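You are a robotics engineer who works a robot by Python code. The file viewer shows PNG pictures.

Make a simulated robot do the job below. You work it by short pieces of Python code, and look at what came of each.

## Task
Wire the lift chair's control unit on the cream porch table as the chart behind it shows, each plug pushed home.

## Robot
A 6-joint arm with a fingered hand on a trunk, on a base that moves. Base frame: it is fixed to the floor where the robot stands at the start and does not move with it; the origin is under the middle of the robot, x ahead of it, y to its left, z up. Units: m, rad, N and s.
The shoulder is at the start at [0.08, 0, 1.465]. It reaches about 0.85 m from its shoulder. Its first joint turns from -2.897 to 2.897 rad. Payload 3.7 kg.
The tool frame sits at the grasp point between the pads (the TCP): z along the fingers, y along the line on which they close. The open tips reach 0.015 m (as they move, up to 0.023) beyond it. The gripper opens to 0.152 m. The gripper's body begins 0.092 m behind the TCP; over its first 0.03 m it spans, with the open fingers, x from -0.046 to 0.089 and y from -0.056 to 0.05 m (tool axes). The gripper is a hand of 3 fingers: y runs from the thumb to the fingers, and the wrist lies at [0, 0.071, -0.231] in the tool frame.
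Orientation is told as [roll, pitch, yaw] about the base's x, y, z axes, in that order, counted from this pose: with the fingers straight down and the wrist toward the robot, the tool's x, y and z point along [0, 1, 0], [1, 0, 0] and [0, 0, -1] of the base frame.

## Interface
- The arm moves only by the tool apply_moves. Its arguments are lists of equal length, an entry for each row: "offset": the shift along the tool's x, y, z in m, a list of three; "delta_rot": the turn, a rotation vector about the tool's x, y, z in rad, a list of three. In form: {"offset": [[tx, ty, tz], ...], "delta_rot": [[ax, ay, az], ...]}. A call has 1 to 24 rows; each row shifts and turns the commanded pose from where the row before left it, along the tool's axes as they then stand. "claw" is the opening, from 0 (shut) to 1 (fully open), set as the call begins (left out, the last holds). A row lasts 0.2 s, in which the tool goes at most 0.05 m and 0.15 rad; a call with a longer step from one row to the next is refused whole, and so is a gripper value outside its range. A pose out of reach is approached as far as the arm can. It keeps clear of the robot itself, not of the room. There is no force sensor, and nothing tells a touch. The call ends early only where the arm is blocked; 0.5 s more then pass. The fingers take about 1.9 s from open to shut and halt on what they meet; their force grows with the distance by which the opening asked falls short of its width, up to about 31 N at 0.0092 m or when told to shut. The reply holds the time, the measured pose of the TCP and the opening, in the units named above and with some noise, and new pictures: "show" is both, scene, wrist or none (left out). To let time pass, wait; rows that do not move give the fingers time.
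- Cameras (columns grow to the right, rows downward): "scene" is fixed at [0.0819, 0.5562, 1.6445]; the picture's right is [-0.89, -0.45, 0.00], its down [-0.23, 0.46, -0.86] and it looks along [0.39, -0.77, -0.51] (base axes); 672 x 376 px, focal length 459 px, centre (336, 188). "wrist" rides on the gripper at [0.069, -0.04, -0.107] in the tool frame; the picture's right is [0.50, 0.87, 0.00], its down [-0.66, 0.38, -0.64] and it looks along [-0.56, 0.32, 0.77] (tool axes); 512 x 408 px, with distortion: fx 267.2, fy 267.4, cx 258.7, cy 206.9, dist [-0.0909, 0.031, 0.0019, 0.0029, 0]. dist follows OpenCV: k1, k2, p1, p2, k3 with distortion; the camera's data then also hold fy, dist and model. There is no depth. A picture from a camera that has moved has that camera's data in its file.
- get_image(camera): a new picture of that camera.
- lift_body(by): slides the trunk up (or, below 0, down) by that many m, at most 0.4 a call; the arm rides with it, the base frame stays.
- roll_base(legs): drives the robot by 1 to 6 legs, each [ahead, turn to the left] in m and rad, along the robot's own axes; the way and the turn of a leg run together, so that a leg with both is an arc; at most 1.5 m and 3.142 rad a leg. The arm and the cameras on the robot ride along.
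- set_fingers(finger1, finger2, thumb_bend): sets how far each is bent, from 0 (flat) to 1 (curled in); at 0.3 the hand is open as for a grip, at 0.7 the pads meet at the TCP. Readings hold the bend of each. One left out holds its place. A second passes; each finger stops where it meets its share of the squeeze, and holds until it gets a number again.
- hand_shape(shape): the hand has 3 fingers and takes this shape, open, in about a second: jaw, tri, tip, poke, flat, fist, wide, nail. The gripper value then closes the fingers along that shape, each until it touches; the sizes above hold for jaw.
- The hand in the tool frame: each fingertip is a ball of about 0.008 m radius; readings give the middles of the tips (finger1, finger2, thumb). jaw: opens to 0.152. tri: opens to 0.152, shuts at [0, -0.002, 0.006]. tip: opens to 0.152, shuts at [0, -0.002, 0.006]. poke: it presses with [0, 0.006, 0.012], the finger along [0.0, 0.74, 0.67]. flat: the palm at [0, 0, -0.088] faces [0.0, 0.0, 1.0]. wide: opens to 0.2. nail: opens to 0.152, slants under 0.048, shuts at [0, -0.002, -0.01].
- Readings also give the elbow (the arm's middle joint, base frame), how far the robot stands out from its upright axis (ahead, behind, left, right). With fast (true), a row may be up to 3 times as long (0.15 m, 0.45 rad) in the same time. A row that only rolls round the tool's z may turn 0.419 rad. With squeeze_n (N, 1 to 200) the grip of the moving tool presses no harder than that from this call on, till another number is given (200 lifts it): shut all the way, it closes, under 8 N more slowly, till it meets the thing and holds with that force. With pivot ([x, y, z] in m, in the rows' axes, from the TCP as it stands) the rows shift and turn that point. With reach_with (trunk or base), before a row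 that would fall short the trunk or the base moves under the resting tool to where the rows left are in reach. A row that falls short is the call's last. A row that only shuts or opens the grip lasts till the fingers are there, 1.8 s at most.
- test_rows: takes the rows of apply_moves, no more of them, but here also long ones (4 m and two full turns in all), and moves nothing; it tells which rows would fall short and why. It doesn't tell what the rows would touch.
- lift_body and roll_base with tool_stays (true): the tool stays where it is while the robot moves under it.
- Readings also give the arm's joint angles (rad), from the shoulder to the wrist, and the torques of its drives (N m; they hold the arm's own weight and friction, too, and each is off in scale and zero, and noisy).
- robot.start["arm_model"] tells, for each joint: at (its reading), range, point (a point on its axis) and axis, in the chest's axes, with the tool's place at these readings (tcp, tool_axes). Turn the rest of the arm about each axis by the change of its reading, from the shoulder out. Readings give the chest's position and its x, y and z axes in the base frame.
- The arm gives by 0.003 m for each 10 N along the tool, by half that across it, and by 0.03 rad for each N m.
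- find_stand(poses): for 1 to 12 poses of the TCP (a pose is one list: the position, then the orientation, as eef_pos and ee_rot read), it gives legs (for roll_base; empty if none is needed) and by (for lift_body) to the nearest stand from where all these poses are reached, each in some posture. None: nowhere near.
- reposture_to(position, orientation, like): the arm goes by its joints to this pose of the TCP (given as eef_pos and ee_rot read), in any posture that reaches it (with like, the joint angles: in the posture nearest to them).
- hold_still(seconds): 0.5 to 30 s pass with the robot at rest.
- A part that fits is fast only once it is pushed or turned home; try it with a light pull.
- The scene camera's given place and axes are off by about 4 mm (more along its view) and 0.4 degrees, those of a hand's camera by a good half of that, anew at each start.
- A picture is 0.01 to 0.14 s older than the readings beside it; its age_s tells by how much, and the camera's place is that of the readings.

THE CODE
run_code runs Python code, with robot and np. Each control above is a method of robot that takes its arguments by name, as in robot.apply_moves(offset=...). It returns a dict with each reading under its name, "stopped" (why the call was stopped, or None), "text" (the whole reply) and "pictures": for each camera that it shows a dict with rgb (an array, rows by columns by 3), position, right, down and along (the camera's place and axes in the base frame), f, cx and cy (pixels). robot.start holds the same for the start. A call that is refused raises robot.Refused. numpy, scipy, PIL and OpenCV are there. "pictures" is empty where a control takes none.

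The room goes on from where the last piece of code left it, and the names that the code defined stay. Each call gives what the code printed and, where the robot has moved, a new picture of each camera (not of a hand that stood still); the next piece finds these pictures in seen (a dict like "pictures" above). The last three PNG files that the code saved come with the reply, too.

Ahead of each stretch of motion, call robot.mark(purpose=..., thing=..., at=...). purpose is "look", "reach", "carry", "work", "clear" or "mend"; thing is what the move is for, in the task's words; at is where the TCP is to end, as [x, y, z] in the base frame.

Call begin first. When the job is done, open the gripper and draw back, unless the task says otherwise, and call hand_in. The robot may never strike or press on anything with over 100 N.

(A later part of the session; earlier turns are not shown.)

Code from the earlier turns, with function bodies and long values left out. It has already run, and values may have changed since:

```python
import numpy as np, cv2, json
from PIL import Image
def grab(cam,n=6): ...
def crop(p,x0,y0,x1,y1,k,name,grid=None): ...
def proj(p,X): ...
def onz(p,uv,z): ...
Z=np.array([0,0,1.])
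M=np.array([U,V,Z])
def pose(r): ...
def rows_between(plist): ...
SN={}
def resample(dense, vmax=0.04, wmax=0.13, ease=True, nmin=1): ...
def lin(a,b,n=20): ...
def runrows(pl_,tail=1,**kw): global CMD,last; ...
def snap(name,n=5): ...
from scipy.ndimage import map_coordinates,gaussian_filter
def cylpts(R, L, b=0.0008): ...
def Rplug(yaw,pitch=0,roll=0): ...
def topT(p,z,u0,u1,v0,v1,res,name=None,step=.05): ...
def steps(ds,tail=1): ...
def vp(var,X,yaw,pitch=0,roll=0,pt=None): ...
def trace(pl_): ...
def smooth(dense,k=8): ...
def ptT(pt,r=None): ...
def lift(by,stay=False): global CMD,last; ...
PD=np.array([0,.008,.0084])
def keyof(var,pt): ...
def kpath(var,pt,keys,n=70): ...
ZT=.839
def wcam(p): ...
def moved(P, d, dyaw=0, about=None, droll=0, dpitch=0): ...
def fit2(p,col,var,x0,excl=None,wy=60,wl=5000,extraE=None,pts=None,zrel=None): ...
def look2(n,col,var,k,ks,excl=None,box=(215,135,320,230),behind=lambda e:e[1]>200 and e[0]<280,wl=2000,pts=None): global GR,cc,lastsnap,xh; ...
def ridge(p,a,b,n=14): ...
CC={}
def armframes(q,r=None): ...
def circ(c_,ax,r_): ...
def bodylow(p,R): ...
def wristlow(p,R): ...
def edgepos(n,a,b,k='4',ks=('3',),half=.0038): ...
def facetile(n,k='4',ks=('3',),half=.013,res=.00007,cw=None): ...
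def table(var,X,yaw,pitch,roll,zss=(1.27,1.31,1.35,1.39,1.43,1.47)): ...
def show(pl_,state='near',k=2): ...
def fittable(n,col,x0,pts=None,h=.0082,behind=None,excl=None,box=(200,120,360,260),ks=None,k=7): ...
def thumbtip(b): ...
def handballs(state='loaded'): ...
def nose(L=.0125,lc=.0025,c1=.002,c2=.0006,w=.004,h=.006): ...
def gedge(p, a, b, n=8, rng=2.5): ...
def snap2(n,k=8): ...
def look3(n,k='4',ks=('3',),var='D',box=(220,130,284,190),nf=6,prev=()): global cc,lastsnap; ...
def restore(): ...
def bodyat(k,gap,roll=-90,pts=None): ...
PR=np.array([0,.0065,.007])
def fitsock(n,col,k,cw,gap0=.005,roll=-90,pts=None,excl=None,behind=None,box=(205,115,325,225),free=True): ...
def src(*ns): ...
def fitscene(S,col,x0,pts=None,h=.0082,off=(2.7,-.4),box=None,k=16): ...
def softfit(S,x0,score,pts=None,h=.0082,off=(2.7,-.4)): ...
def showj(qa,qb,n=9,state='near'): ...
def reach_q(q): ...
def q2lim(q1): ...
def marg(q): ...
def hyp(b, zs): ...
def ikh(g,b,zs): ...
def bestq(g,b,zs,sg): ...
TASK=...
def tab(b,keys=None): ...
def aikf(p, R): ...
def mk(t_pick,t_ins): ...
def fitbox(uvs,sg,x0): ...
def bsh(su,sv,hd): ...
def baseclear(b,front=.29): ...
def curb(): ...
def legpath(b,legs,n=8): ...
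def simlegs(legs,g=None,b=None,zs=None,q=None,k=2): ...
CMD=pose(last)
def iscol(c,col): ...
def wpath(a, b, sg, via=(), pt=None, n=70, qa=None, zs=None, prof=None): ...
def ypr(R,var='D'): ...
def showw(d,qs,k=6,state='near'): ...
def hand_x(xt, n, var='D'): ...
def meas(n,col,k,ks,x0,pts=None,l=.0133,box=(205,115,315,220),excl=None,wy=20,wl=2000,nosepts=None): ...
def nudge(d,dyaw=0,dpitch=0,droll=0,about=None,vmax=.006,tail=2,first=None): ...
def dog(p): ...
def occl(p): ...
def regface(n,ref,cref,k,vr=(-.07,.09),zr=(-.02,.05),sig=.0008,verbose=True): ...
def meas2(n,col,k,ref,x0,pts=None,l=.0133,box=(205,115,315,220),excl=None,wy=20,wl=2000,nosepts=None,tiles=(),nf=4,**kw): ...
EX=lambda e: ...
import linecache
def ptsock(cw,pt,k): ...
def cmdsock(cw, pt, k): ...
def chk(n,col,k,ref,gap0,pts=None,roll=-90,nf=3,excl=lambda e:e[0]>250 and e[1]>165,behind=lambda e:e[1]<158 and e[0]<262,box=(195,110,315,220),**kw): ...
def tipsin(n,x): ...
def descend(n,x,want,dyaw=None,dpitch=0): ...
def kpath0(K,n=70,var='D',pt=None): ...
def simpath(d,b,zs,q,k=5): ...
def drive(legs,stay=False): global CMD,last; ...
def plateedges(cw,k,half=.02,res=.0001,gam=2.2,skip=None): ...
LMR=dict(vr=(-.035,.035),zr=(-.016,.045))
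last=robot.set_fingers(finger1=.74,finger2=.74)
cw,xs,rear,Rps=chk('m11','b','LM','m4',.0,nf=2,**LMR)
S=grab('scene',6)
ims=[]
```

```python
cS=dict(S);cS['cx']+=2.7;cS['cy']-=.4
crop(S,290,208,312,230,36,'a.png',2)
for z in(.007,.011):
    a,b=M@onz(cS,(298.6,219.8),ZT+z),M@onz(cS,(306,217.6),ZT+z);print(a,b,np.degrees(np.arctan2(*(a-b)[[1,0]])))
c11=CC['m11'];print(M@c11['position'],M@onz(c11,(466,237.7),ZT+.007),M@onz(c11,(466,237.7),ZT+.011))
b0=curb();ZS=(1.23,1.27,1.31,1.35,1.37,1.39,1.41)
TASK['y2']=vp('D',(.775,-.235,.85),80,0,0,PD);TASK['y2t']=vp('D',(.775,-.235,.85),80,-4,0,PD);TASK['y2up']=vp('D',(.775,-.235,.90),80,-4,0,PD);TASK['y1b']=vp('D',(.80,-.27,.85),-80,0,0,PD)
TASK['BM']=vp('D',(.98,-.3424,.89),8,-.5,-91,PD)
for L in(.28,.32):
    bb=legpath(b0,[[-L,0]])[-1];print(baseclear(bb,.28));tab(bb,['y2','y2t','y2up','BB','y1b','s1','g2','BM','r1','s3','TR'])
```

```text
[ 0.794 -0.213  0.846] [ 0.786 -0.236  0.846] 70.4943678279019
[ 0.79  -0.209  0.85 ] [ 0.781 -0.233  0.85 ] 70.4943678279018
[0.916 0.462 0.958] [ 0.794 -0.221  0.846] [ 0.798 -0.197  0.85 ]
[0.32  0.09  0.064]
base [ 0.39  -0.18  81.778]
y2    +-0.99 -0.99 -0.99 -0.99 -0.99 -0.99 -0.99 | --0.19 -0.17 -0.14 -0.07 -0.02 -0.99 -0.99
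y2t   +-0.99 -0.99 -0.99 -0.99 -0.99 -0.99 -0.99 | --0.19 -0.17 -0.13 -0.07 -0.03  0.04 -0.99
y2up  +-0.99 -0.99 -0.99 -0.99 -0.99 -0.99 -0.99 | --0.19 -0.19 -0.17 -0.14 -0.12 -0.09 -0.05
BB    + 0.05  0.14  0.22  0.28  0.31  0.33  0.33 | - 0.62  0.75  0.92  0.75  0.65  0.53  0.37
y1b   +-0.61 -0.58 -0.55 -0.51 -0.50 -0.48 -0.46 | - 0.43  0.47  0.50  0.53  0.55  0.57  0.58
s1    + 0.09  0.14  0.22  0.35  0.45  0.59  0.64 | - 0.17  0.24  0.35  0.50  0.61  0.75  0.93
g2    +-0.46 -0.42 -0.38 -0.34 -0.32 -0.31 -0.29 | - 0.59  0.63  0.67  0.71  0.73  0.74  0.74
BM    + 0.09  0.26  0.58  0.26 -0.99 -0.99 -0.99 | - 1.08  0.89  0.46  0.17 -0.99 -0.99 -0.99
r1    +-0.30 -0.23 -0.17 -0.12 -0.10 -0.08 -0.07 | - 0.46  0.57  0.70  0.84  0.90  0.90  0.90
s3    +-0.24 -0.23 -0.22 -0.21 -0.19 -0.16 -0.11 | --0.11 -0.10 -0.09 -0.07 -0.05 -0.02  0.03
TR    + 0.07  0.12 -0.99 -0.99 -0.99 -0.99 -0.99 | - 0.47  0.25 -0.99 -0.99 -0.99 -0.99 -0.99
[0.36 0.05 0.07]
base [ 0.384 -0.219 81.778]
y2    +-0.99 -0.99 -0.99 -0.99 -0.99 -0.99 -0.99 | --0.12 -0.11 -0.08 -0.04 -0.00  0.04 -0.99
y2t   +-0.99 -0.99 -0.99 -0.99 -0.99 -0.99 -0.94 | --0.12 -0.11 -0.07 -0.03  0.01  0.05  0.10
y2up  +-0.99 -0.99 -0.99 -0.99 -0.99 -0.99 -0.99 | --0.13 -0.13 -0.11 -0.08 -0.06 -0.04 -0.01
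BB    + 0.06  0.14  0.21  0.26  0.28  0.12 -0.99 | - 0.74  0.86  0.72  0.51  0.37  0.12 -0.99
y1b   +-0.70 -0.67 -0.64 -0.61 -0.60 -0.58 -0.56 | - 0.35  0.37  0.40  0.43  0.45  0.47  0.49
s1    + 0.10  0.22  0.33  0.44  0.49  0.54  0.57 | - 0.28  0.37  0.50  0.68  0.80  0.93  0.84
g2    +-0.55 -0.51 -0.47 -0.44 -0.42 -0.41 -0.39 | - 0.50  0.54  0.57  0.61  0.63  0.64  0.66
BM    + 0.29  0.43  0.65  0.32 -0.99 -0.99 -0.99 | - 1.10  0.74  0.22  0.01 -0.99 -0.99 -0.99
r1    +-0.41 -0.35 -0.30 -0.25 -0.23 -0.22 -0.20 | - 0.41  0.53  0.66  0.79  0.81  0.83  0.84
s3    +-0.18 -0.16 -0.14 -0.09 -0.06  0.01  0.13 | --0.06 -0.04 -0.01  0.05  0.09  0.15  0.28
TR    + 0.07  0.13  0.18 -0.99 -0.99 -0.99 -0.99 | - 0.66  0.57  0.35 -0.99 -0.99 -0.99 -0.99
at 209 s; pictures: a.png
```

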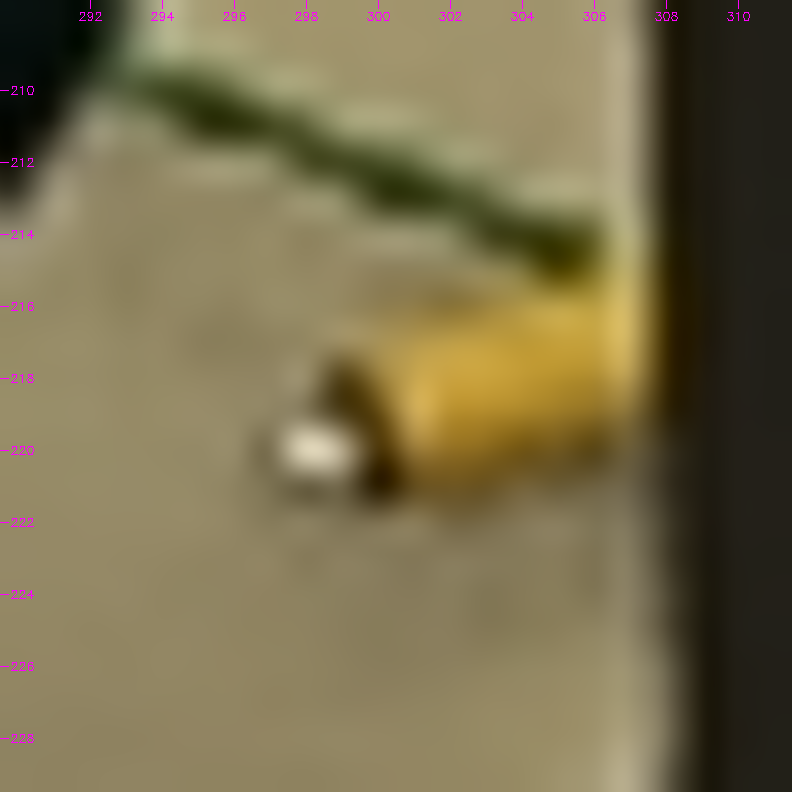

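```python
b0=curb();bC=legpath(b0,[[-.33,0]])[-1];print(bC,baseclear(bC,.28))
for zs in(1.37,1.385,1.40):
    print(zs,[round(bestq(vp('D',(.789,-.237,z),yw,-4,0,PD),bC,zs,-1)[0],2) for z in(.85,.88) for yw in(70,75,80)],[round(bestq(vp('D',(u_,.179,.893),0,-4,r_,PD),bC,zs,-1)[0],2) for u_ in(.96,.985) for r_ in(0,20)])
k0=keyof('D',PD);X0=k0[:3];up=.10
g1_=moved(CMD,(-.012,.026,.004),dyaw=1.5,about=PD);pl1=resample(lin(CMD,g1_,8),.02,.1);print(trace(pl1)[0])
g2_=(g1_[0]+Z*up,g1_[1])
sh=np.r_[(bC-np.array(b0))[:2],0]
gh=vp('D',np.array([.785,-.235,.935])-sh,60,-4,0,PD)
zs=last['chest position'][2]+up
d,qs=wpath(g2_,gh,-1,via=[(.90,.34,.99),(.85,.2,.965)],zs=zs);showw(d,qs,k=7)
```

```text
[ 0.383 -0.229 81.778] [0.37  0.04  0.071]
1.37 [np.float64(0.15), np.float64(0.1), np.float64(0.05), np.float64(0.12), np.float64(0.06), np.float64(-0.0)] [np.float64(0.37), np.float64(0.64), -9, np.float64(0.45)]
1.385 [np.float64(0.18), np.float64(0.12), np.float64(0.08), np.float64(0.14), np.float64(0.08), np.float64(0.02)] [np.float64(0.22), np.float64(0.55), -9, np.float64(0.32)]
1.4 [np.float64(0.2), np.float64(0.15), np.float64(0.12), np.float64(0.15), np.float64(0.1), np.float64(0.05)] [-9, np.float64(0.44), -9, np.float64(0.12)]
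0.10407339135642335
margin 0.1
[0.62 0.43 0.92 1.38 0.86 0.27] [0.952 0.371 0.997] [ 10.5  -0.5 -91. ] {'f': 104, 'b': 111, 'c': 208, 'w': 113}
[0.65 0.12 1.41 1.38 0.59 0.42] [0.92  0.356 0.993] [ 23.2   6.9 -77.4] {'f': 103, 'b': 117, 'c': 227, 'w': 119}
[ 0.75 -0.08  1.67  1.37  0.32  0.58] [0.897 0.337 0.989] [ 32.2   9.4 -68.6] {'f': 103, 'b': 123, 'c': 236, 'w': 128}
[ 0.91 -0.2   1.84  1.37  0.05  0.73] [0.883 0.311 0.985] [ 37.3  10.1 -60.8] {'f': 104, 'b': 128, 'c': 242, 'w': 139}
[ 1.12 -0.28  1.95  1.37 -0.22  0.88] [0.871 0.28  0.98 ] [ 39.7   9.9 -53. ] {'f': 105, 'b': 134, 'c': 246, 'w': 151}
[ 1.35 -0.32  2.02  1.36 -0.49  1.04] [0.861 0.246 0.974] [ 40.3   9.4 -45.3] {'f': 104, 'b': 139, 'c': 247, 'w': 163}
[ 1.59 -0.31  2.05  1.36 -0.76  1.19] [0.853 0.213 0.968] [ 40.4   8.3 -37.8] {'f': 101, 'b': 144, 'c': 246, 'w': 174}
[ 1.8  -0.25  2.04  1.35 -1.03  1.35] [0.846 0.182 0.961] [ 41.6   6.5 -30.4] {'f': 98, 'b': 148, 'c': 242, 'w': 179}
[ 1.97 -0.14  1.99  1.35 -1.3   1.5 ] [0.84  0.15  0.953] [ 44.7   3.5 -22.9] {'f': 94, 'b': 151, 'c': 235, 'w': 182}
[ 2.08  0.04  1.85  1.34 -1.57  1.65] [0.835 0.119 0.943] [ 51.1  -0.7 -13.6] {'f': 91, 'b': 156, 'c': 224, 'w': 186}
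[ 2.12  0.27  1.57  1.34 -1.8   1.79] [0.832 0.092 0.935] [60. -4.  0.] {'f': 88, 'b': 160, 'c': 204, 'w': 186}
at 209 s; pictures: none, as the robot has not moved
```

```python
robot.mark(purpose='clear',thing='blue lead plug in the lift motor socket',at=(g1_[0]+Z*.09).tolist())
last=robot.set_fingers(finger1=.625,finger2=.655);print(last['bend'],last['joint torques'])
runrows(pl1,tail=0)
lift(.09)
robot.mark(purpose='reach',thing='yellow lead plug',at=vp('D',(.789,-.237,.85),75,-4,0,PD)[0].tolist())
d,qs=wpath(CMD,gh,-1,via=[(.90,.34,.985),(.85,.2,.965)])
pl_=resample(d,.045,.14);o,ro=rows_between(pl_);tx=robot.test_rows(offset=o[:24],delta_rot=ro[:24])['text'];print(len(o),tx[:200])
if tx.startswith('every'):
    runrows(pl_,tail=0)
```

```text
[0.63, 0.66, 0.99] [-0.53, 12.98, -1.93, 6.33, -1.23, 0.33, -0.11]
t 211.3 err mm(uvz) [ 1.3  3.  -0.2] rot deg [-0.16 -0.15 -0.2 ] q [0.618, 0.447, 0.0, 0.895, 1.374, 0.86, 0.281]
trunk [-0.732, 0.108] [0.4386, -0.0182, 1.369] None err [1.  1.4 0.1]
16 every row is in reach
fingertips at the last pose, as now bent (base frame): [[0.84, -0.145, 0.936], [0.817, -0.119, 0.937], [0.797, -0.159, 0.964]]
t 216.6 err mm(uvz) [1.6 2.5 2.3] rot deg [-0.15  0.25 -0.04] q [2.105, 0.284, 0.0, 1.611, 1.346, -1.801, 1.85]
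at 217 s; pictures: scene, wrist
```

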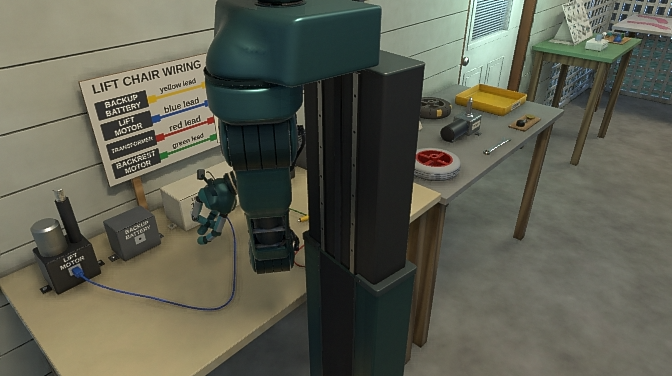

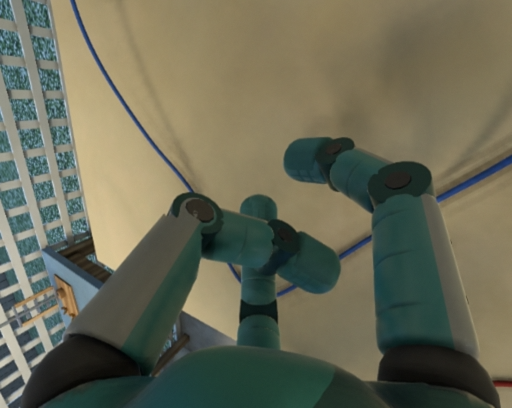

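```python
S=grab('scene',6);snap('n0',3);cS=dict(S);cS['cx']+=2.7;cS['cy']-=.4;cW=wcam(SN['n0'])
def cordmask(p,col):
    im=p['rgb'].astype(float)+3;R_,G_,B_=im[...,0],im[...,1],im[...,2]
    return {'b':(B_>1.05*G_)&(B_>1.1*R_),'y':(R_>1.08*G_)&(B_<.5*R_),'r':R_>1.45*G_,'g':(G_>1.12*R_)&(G_>1.3*B_)}[col]
from scipy.ndimage import distance_transform_edt
mS=cordmask(S,'b');mS[:200]=False;mS[:,250:]=False;DS=distance_transform_edt(~mS)
for uv in[(500,162),(470,180),(445,196),(355,247),(285,291),(235,272),(185,180),(140,128),(100,68),(78,15)]:
    zs_=np.arange(.84,.96,.002);X=np.array([onz(cW,uv,z) for z in zs_]);u2=proj(cS,X);dd=map_coordinates(DS,u2.T[::-1],order=1)
    g_=np.where(dd<.8)[0];print(uv,[np.round(M@X[i],3).tolist() for i in g_[[0,-1]]] if len(g_) else None)
```

```text
(500, 162) [[0.853, -0.021, 0.844], [0.854, -0.018, 0.856]]
(470, 180) [[0.837, -0.01, 0.842], [0.84, -0.006, 0.858]]
(445, 196) [[0.822, 0.001, 0.842], [0.85, 0.019, 0.946]]
(355, 247) [[0.76, 0.052, 0.84], [0.764, 0.052, 0.848]]
(285, 291) [[0.687, 0.108, 0.846], [0.694, 0.106, 0.854]]
(235, 272) [[0.681, 0.174, 0.842], [0.681, 0.174, 0.842]]
(185, 180) [[0.782, 0.24, 0.85], [0.783, 0.238, 0.852]]
(140, 128) [[0.835, 0.286, 0.868], [0.836, 0.284, 0.87]]
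(100, 68) [[0.893, 0.324, 0.882], [0.893, 0.324, 0.882]]
(78, 15) [[0.94, 0.344, 0.886], [0.94, 0.34, 0.888]]
at 217 s; pictures: none, as the robot has not moved
```

```python
drive([[-.33,0]])
last=robot.set_fingers(finger1=.63,finger2=.63)
snap('n1',6);Image.fromarray(SN['n1']['rgb']).resize((1024,816),Image.LANCZOS).save('a.png')
topT(wcam(SN['n1']),ZT+.004,.54,1.02,-.62,.1,.0007,'b.png');S=grab('scene',6);crop(S,230,140,450,300,5,'c.png',20)
```

```text
t 218.9 None [ 0.38  -0.231 81.747] [0.372 0.037 0.074] [2.103, 0.283, 0.0, 1.614, 1.344, -1.799, 1.85] [ 0.787 -0.236  0.937 59.881 -4.31   0.096]
at 220 s; pictures: scene, wrist, a.png, b.png, c.png
```

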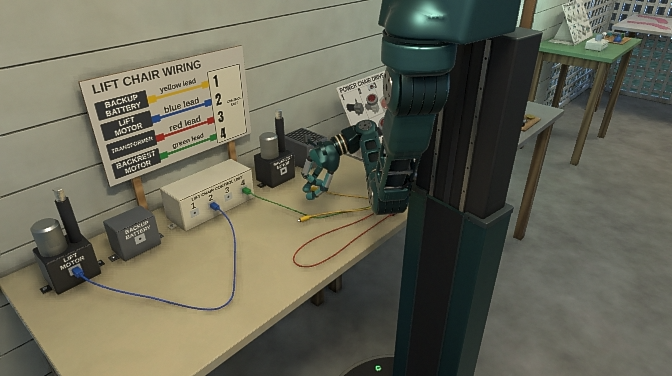

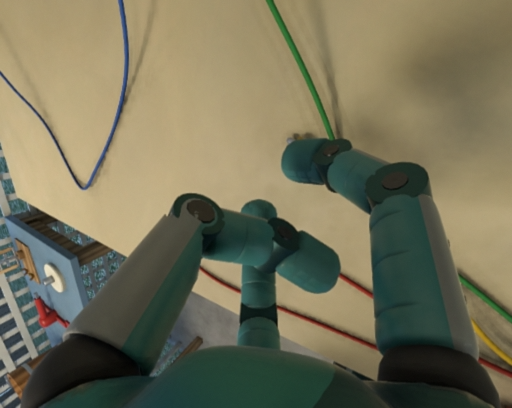

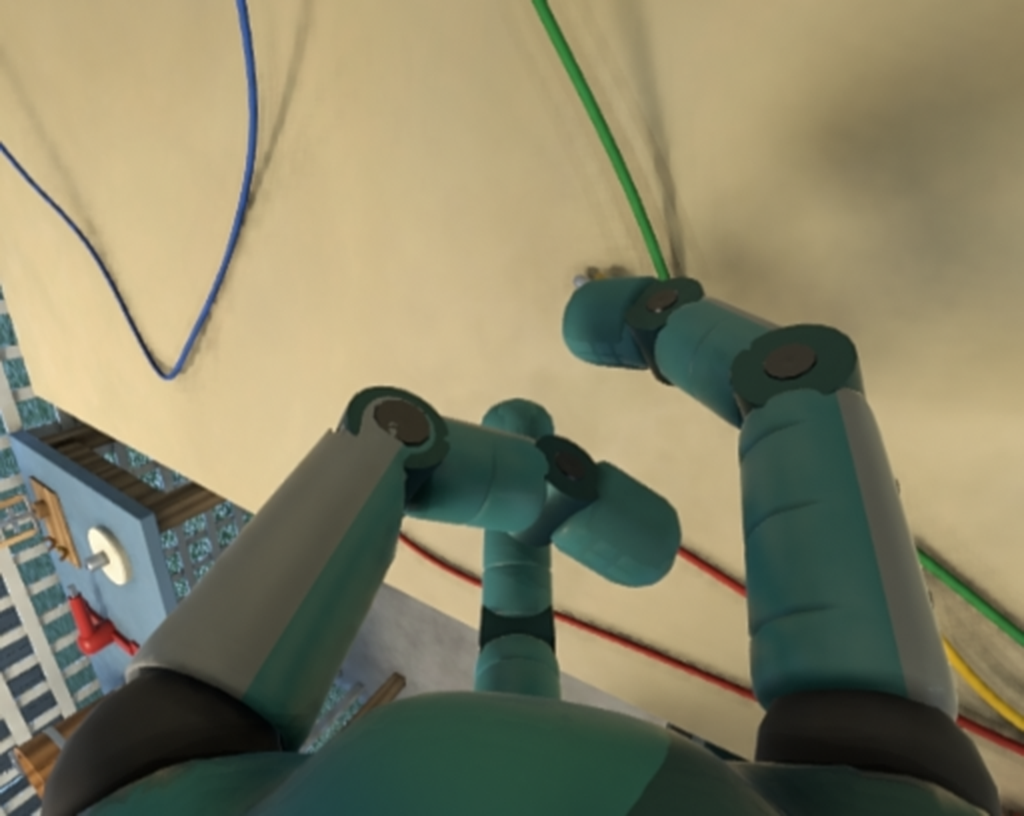

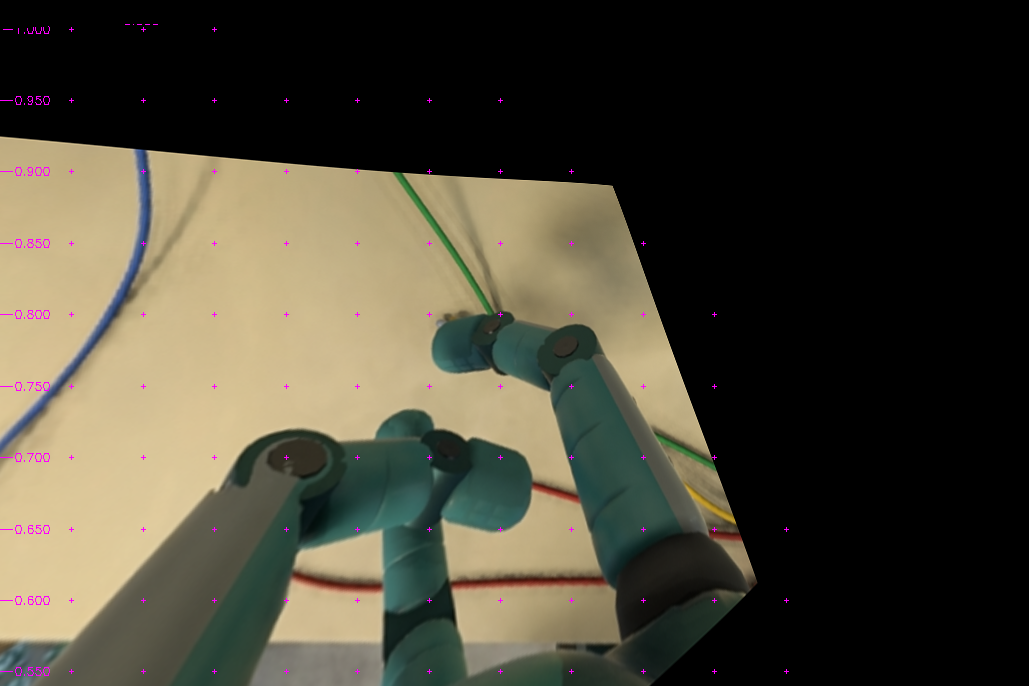

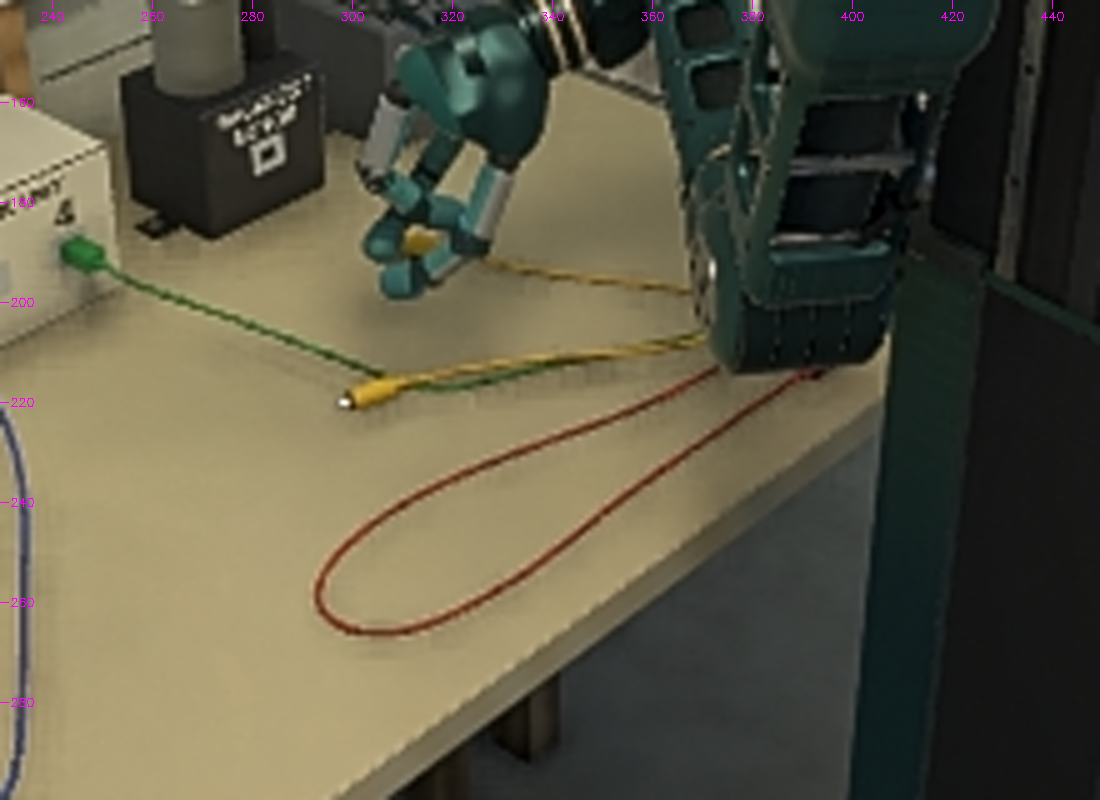

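```python
d=kpath('D',PD,[(.792,-.238,.895,70,-1,0),(.792,-.238,.869,74,1,0)])
pl_=resample(d,.025,.1);print(trace(pl_)[0]);runrows(pl_,tail=1)
snap('n2',6);crop(SN['n2'],215,85,375,245,6,'b.png',10)
CY=cylpts(.00675,.028)
xy=fittable('n2','y',(.793,-.218,75),pts=CY,h=.00675,box=(225,105,335,215),k=9)
```

```text
0.0797694748503397
t 221.2 err mm(uvz) [-0.6 -1.8 -1.3] rot deg [ 0.25 -0.03 -0.12] q [2.105, 0.473, 0.0, 0.976, 1.319, -1.932, 1.363]
front [ 0.793 -0.215  0.846] yaw 71.6 65 0.18
tips in plug frame [[-28.0, -24.2, 22.0], [-28.1, 13.1, 20.3], [-71.3, -8.1, 45.7]]
at 221 s; pictures: scene, wrist, b.png, a.png
```

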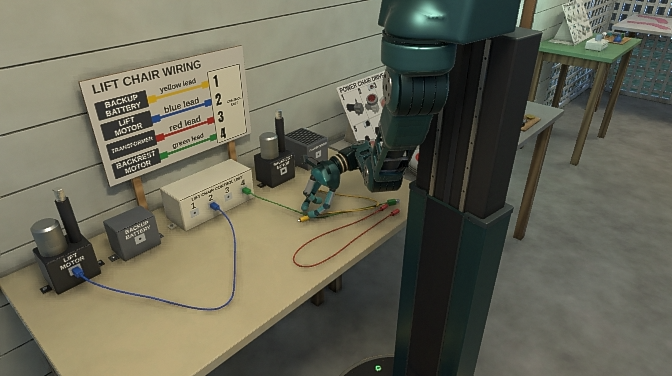

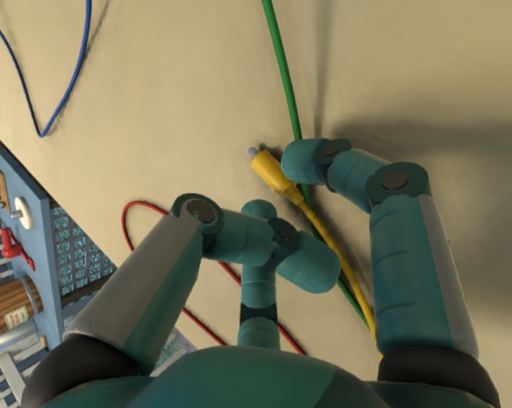

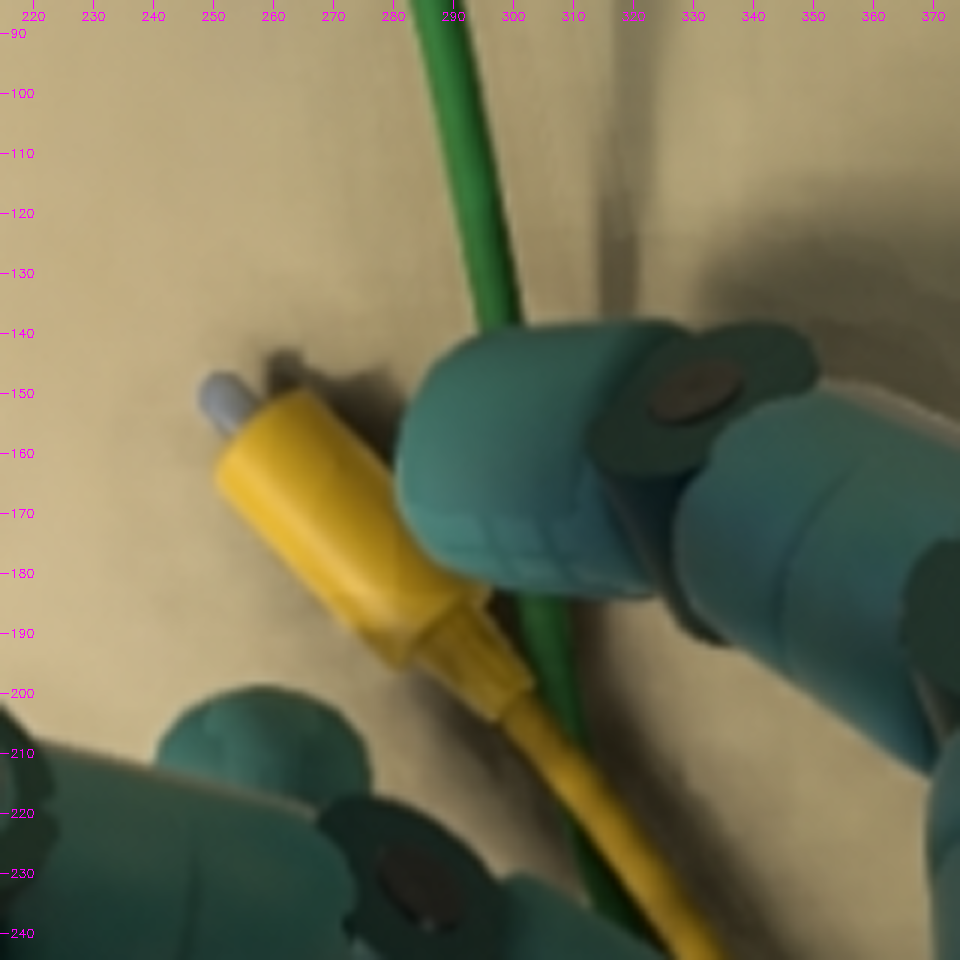

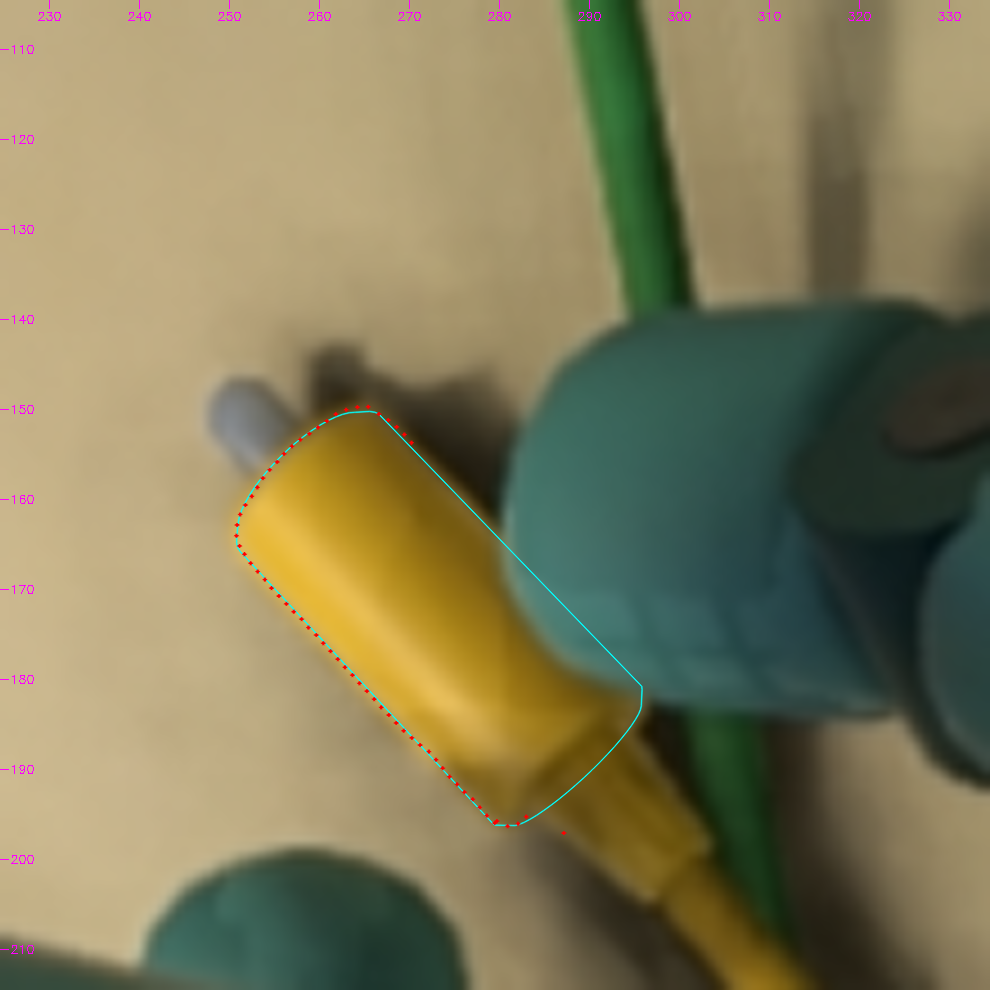

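```python
c=wcam(SN['n2']);S=grab('scene',6);cS=dict(S);cS['cx']+=2.7;cS['cy']-=.4
mS=cordmask(S,'g');DS=distance_transform_edt(~mS)
for uv in[(288,85),(293,112),(298,138),(305,187),(308,205)]:
    print(uv,[np.round((M@onz(c,uv,ZT+h)-xy[:3])@Rplug(xy[3])*1e3,1).tolist() for h in(.003,.008,.013)])
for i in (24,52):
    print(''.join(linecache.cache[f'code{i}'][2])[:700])
print(SN['b3']['r']['fingertips'],SN['b3']['r']['bend'],ptT(np.array(SN['b3']['r']['fingertips'])[:2].mean(0),SN['b3']['r']),SN['c0']['r']['fingertips'])
crop(SN['b3'],200,110,340,240,6,'b.png',10);crop(SN['c1'],200,110,340,240,6,'c.png',10)
```

```text
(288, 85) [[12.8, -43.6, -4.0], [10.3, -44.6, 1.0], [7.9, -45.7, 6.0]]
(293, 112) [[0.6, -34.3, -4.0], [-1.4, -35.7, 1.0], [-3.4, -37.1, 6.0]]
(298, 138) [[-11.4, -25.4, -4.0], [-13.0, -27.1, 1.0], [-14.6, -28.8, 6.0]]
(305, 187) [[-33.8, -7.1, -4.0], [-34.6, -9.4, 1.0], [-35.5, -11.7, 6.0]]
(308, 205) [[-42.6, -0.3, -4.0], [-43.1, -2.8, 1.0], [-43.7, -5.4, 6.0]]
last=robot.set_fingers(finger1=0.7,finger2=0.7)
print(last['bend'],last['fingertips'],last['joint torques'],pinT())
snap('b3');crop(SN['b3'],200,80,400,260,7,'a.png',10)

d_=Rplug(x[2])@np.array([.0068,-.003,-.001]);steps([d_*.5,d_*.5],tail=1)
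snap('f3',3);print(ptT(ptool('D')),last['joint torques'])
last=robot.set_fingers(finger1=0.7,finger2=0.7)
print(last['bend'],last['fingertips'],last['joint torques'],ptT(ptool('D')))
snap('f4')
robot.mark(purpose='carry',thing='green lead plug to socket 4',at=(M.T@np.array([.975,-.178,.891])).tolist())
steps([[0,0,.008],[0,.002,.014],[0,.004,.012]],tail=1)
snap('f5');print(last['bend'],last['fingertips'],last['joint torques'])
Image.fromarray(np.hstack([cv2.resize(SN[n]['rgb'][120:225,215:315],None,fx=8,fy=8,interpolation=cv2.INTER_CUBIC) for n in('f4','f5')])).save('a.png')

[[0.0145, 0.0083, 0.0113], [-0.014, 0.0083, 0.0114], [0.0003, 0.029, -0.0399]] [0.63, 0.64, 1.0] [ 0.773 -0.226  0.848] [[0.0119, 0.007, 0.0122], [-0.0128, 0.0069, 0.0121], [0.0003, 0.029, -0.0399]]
at 221 s; pictures: b.png, c.png
```

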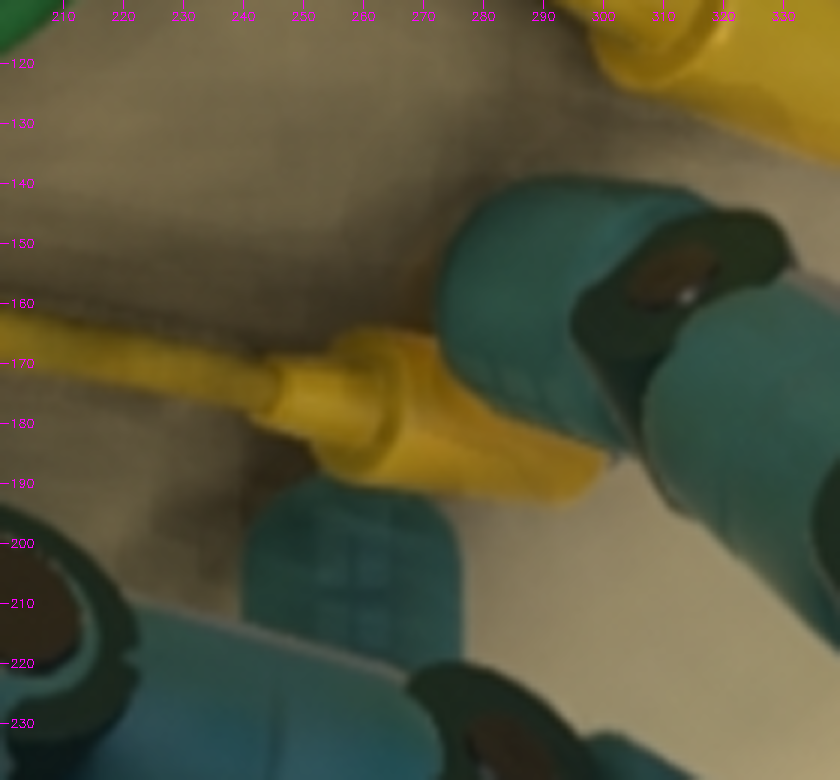

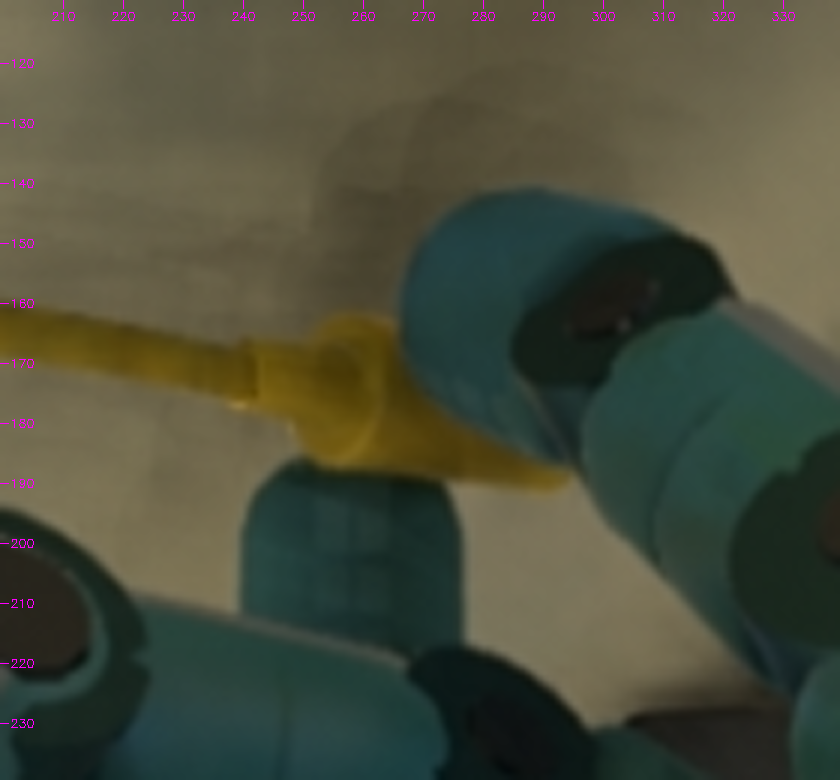

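```python
def descend2(n,x,ways,dyaw=None,vmax=.01):
    cur=tipsin(n,x);e=M@(pose(last)[0]-CMD[0]);print('err now',e*1e3)
    if dyaw is None: dyaw=np.degrees(x[3])-keyof('D',PD)[3]
    tp=np.array(last['fingertips'])[:2].mean(0);dn=[CMD]
    for w in ways:
        dd=Rplug(x[3])@(np.array(w)*1e-3-cur)+e*.5;dn+=lin(dn[-1],moved(CMD,dd,dyaw,tp),10)[1:]
    pl_=resample(smooth(dn,2),vmax,.06);print('margin',trace(pl_)[0]);runrows(pl_,tail=1)
descend2('n2',xy,[(-12.5,2.3,10),(-17.3,2.0,2.8)])
snap('n3',4);x1=fittable('n3','y',(xy[0],xy[1],np.degrees(xy[3])),pts=CY,h=.00675,box=(215,115,325,225),k=9,excl=lambda e:e[0]>285 and e[1]>195)
print(ptT(np.array(last['fingertips'])[:2].mean(0)),last['joint torques'],SN['n2']['r']['joint torques'])
```

```text
err now [-0.625 -1.795 -1.263]
margin 0.07885631894577605
t 222.4 err mm(uvz) [ 1.2 -1.5  1.3] rot deg [ 0.   -0.24  0.16] q [2.091, 0.422, 0.0, 0.993, 1.319, -1.874, 1.34]
front [ 0.795 -0.217  0.849] yaw 69.3 61 0.17
tips in plug frame [[-15.5, -16.9, 4.0], [-16.3, 20.1, 1.0], [-59.4, -1.2, 26.6]]
[ 0.788 -0.231  0.852] [0.41, 10.05, -1.85, 4.39, -0.48, -0.32, 0.24] [-0.81, 11.8, -1.86, 6.03, 0.59, -0.18, 0.04]
at 222 s; pictures: scene, wrist, a.png
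```

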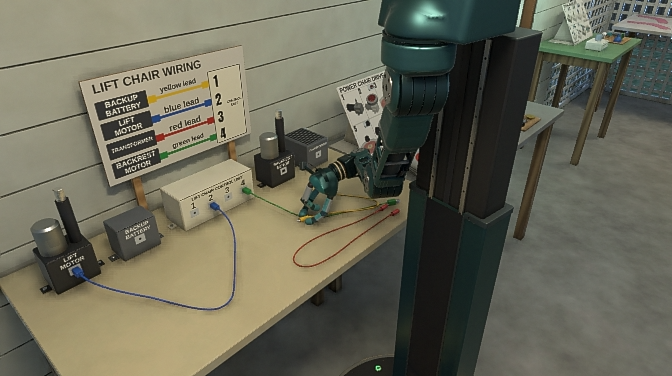

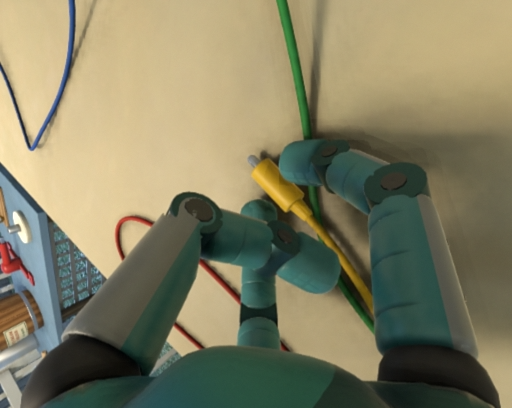

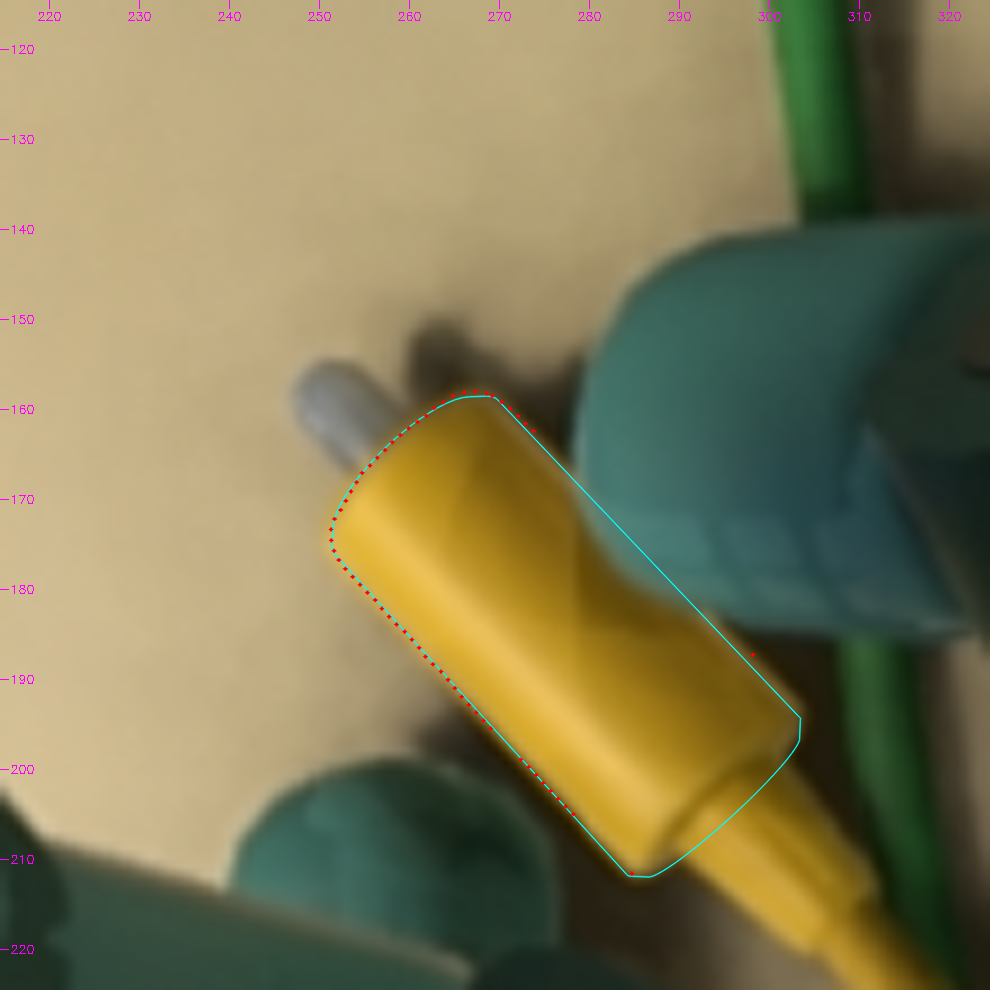

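```python
print(last['bend'],last['fingertips'],SN['n2']['r']['fingertips'])
Rp=Rplug(np.radians(71))
robot.mark(purpose='mend',thing='yellow lead plug, fingertip off the green cord',at=(CMD[0]+M.T@Rp@[-.002,0,0]).tolist())
steps([Rp@np.array(w)*1e-3 for w in([3,.3,4],[7,.7,0],[1,0,-3.7],[-6,0,0],[-7,0,0])],tail=1)
snap('n4',4);x1=fittable('n4','y',(xy[0],xy[1],np.degrees(xy[3])),pts=cylpts(.0069,.0285),h=.0069,box=(215,115,325,225),k=9,excl=lambda e:e[0]>285 and e[1]>195)
print(ptT(np.array(last['fingertips'])[:2].mean(0)),last['joint torques'],last['fingertips'])
```

```text
[0.64, 0.63, 1.0] [[0.0183, 0.0096, 0.005], [-0.0187, 0.0108, 0.0077], [0.0007, 0.0289, -0.0398]] [[0.0185, 0.0108, 0.0054], [-0.0187, 0.0108, 0.0077], [0.0007, 0.0289, -0.0398]]
t 223.8 err mm(uvz) [-0.2 -2.6  0.5] rot deg [-0.05 -0.03  0.07] q [2.1, 0.419, 0.0, 0.998, 1.316, -1.883, 1.342]
front [ 0.794 -0.216  0.846] yaw 68.5 60 0.12
tips in plug frame [[-18.7, -16.2, 4.9], [-20.3, 21.3, 3.3], [-63.1, -0.5, 28.8]]
[ 0.785 -0.233  0.85 ] [-0.27, 11.63, -1.9, 5.64, 0.45, -0.32, 0.06] [[0.0189, 0.0102, 0.0061], [-0.0187, 0.0108, 0.0077], [0.0007, 0.0289, -0.0398]]
at 224 s; pictures: scene, wrist, a.png
```

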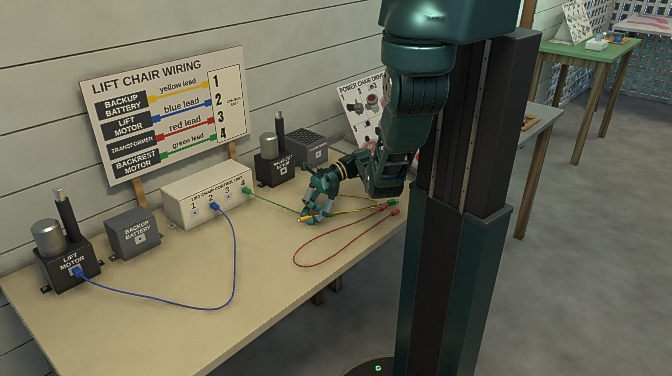

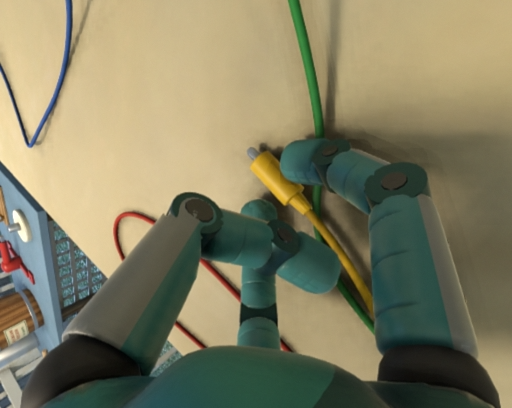

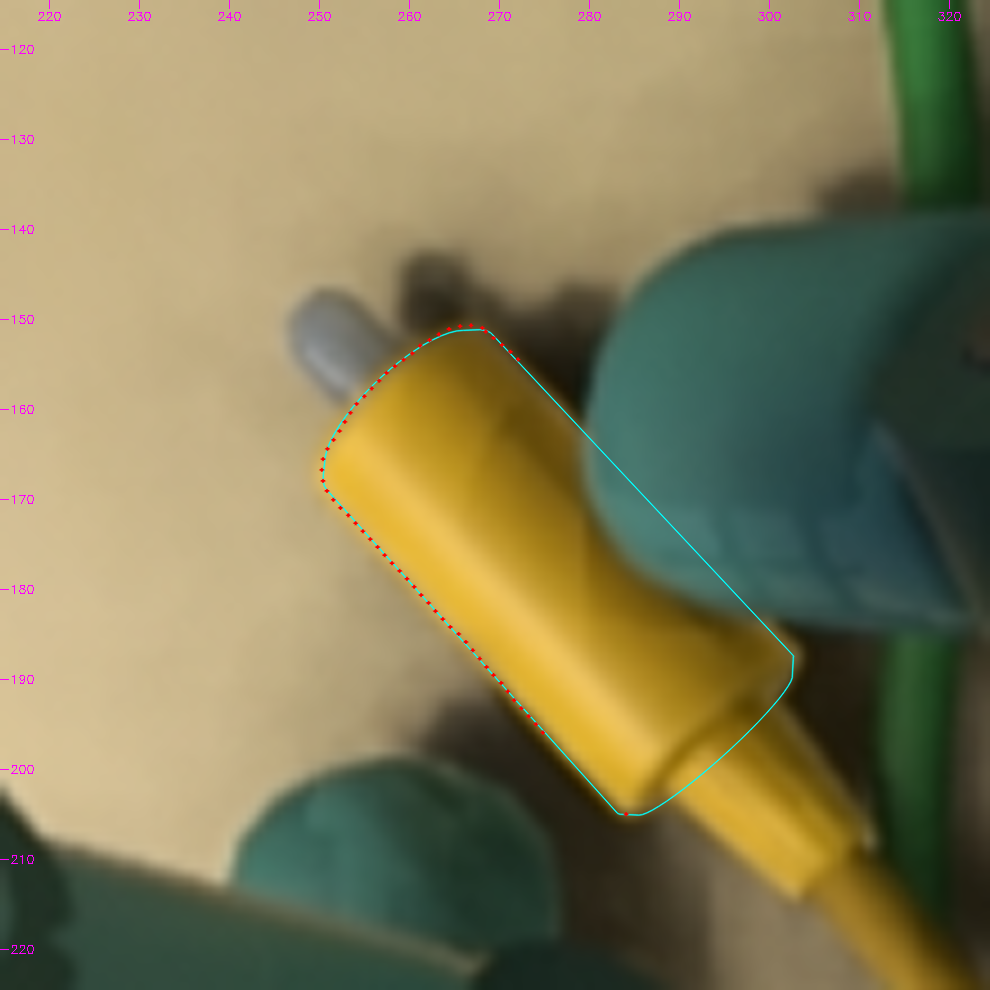

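```python
robot.mark(purpose='reach',thing='yellow lead plug',at=CMD[0].tolist())
steps([Rp@np.array([0,-1.5,-1.6])*1e-3],tail=0)
last=robot.set_fingers(finger1=.72,finger2=.72);print(last['bend'],last['fingertips'],ptT(PD),last['joint torques'])
CY=cylpts(.0069,.0285)
snap('n5',4);x2=fittable('n5','y',(x1[0],x1[1],np.degrees(x1[3])),pts=CY,h=.0069,box=(215,115,325,225),k=9,excl=lambda e:e[0]>280 and e[1]>170,behind=lambda e:e[1]>183 and e[0]<280)
```

```text
t 224.5 err mm(uvz) [-0.8 -1.9  0.2] rot deg [-0.02  0.05  0.09] q [2.098, 0.428, 0.0, 0.979, 1.312, -1.88, 1.333]
[0.66, 0.65, 1.0] [[0.0111, 0.0053, 0.0097], [-0.0135, 0.0082, 0.0077], [0.0007, 0.0289, -0.0398]] [ 0.787 -0.232  0.85 ] [-1.03, 9.88, -2.0, 4.47, -0.07, -0.26, 0.06]
front [ 0.791 -0.212  0.846] yaw 73.5 71 0.13
tips in plug frame [[-16.8, -13.0, 4.3], [-19.5, 11.7, 4.0], [-66.0, -1.0, 27.9]]
at 226 s; pictures: scene, wrist, a.png
```

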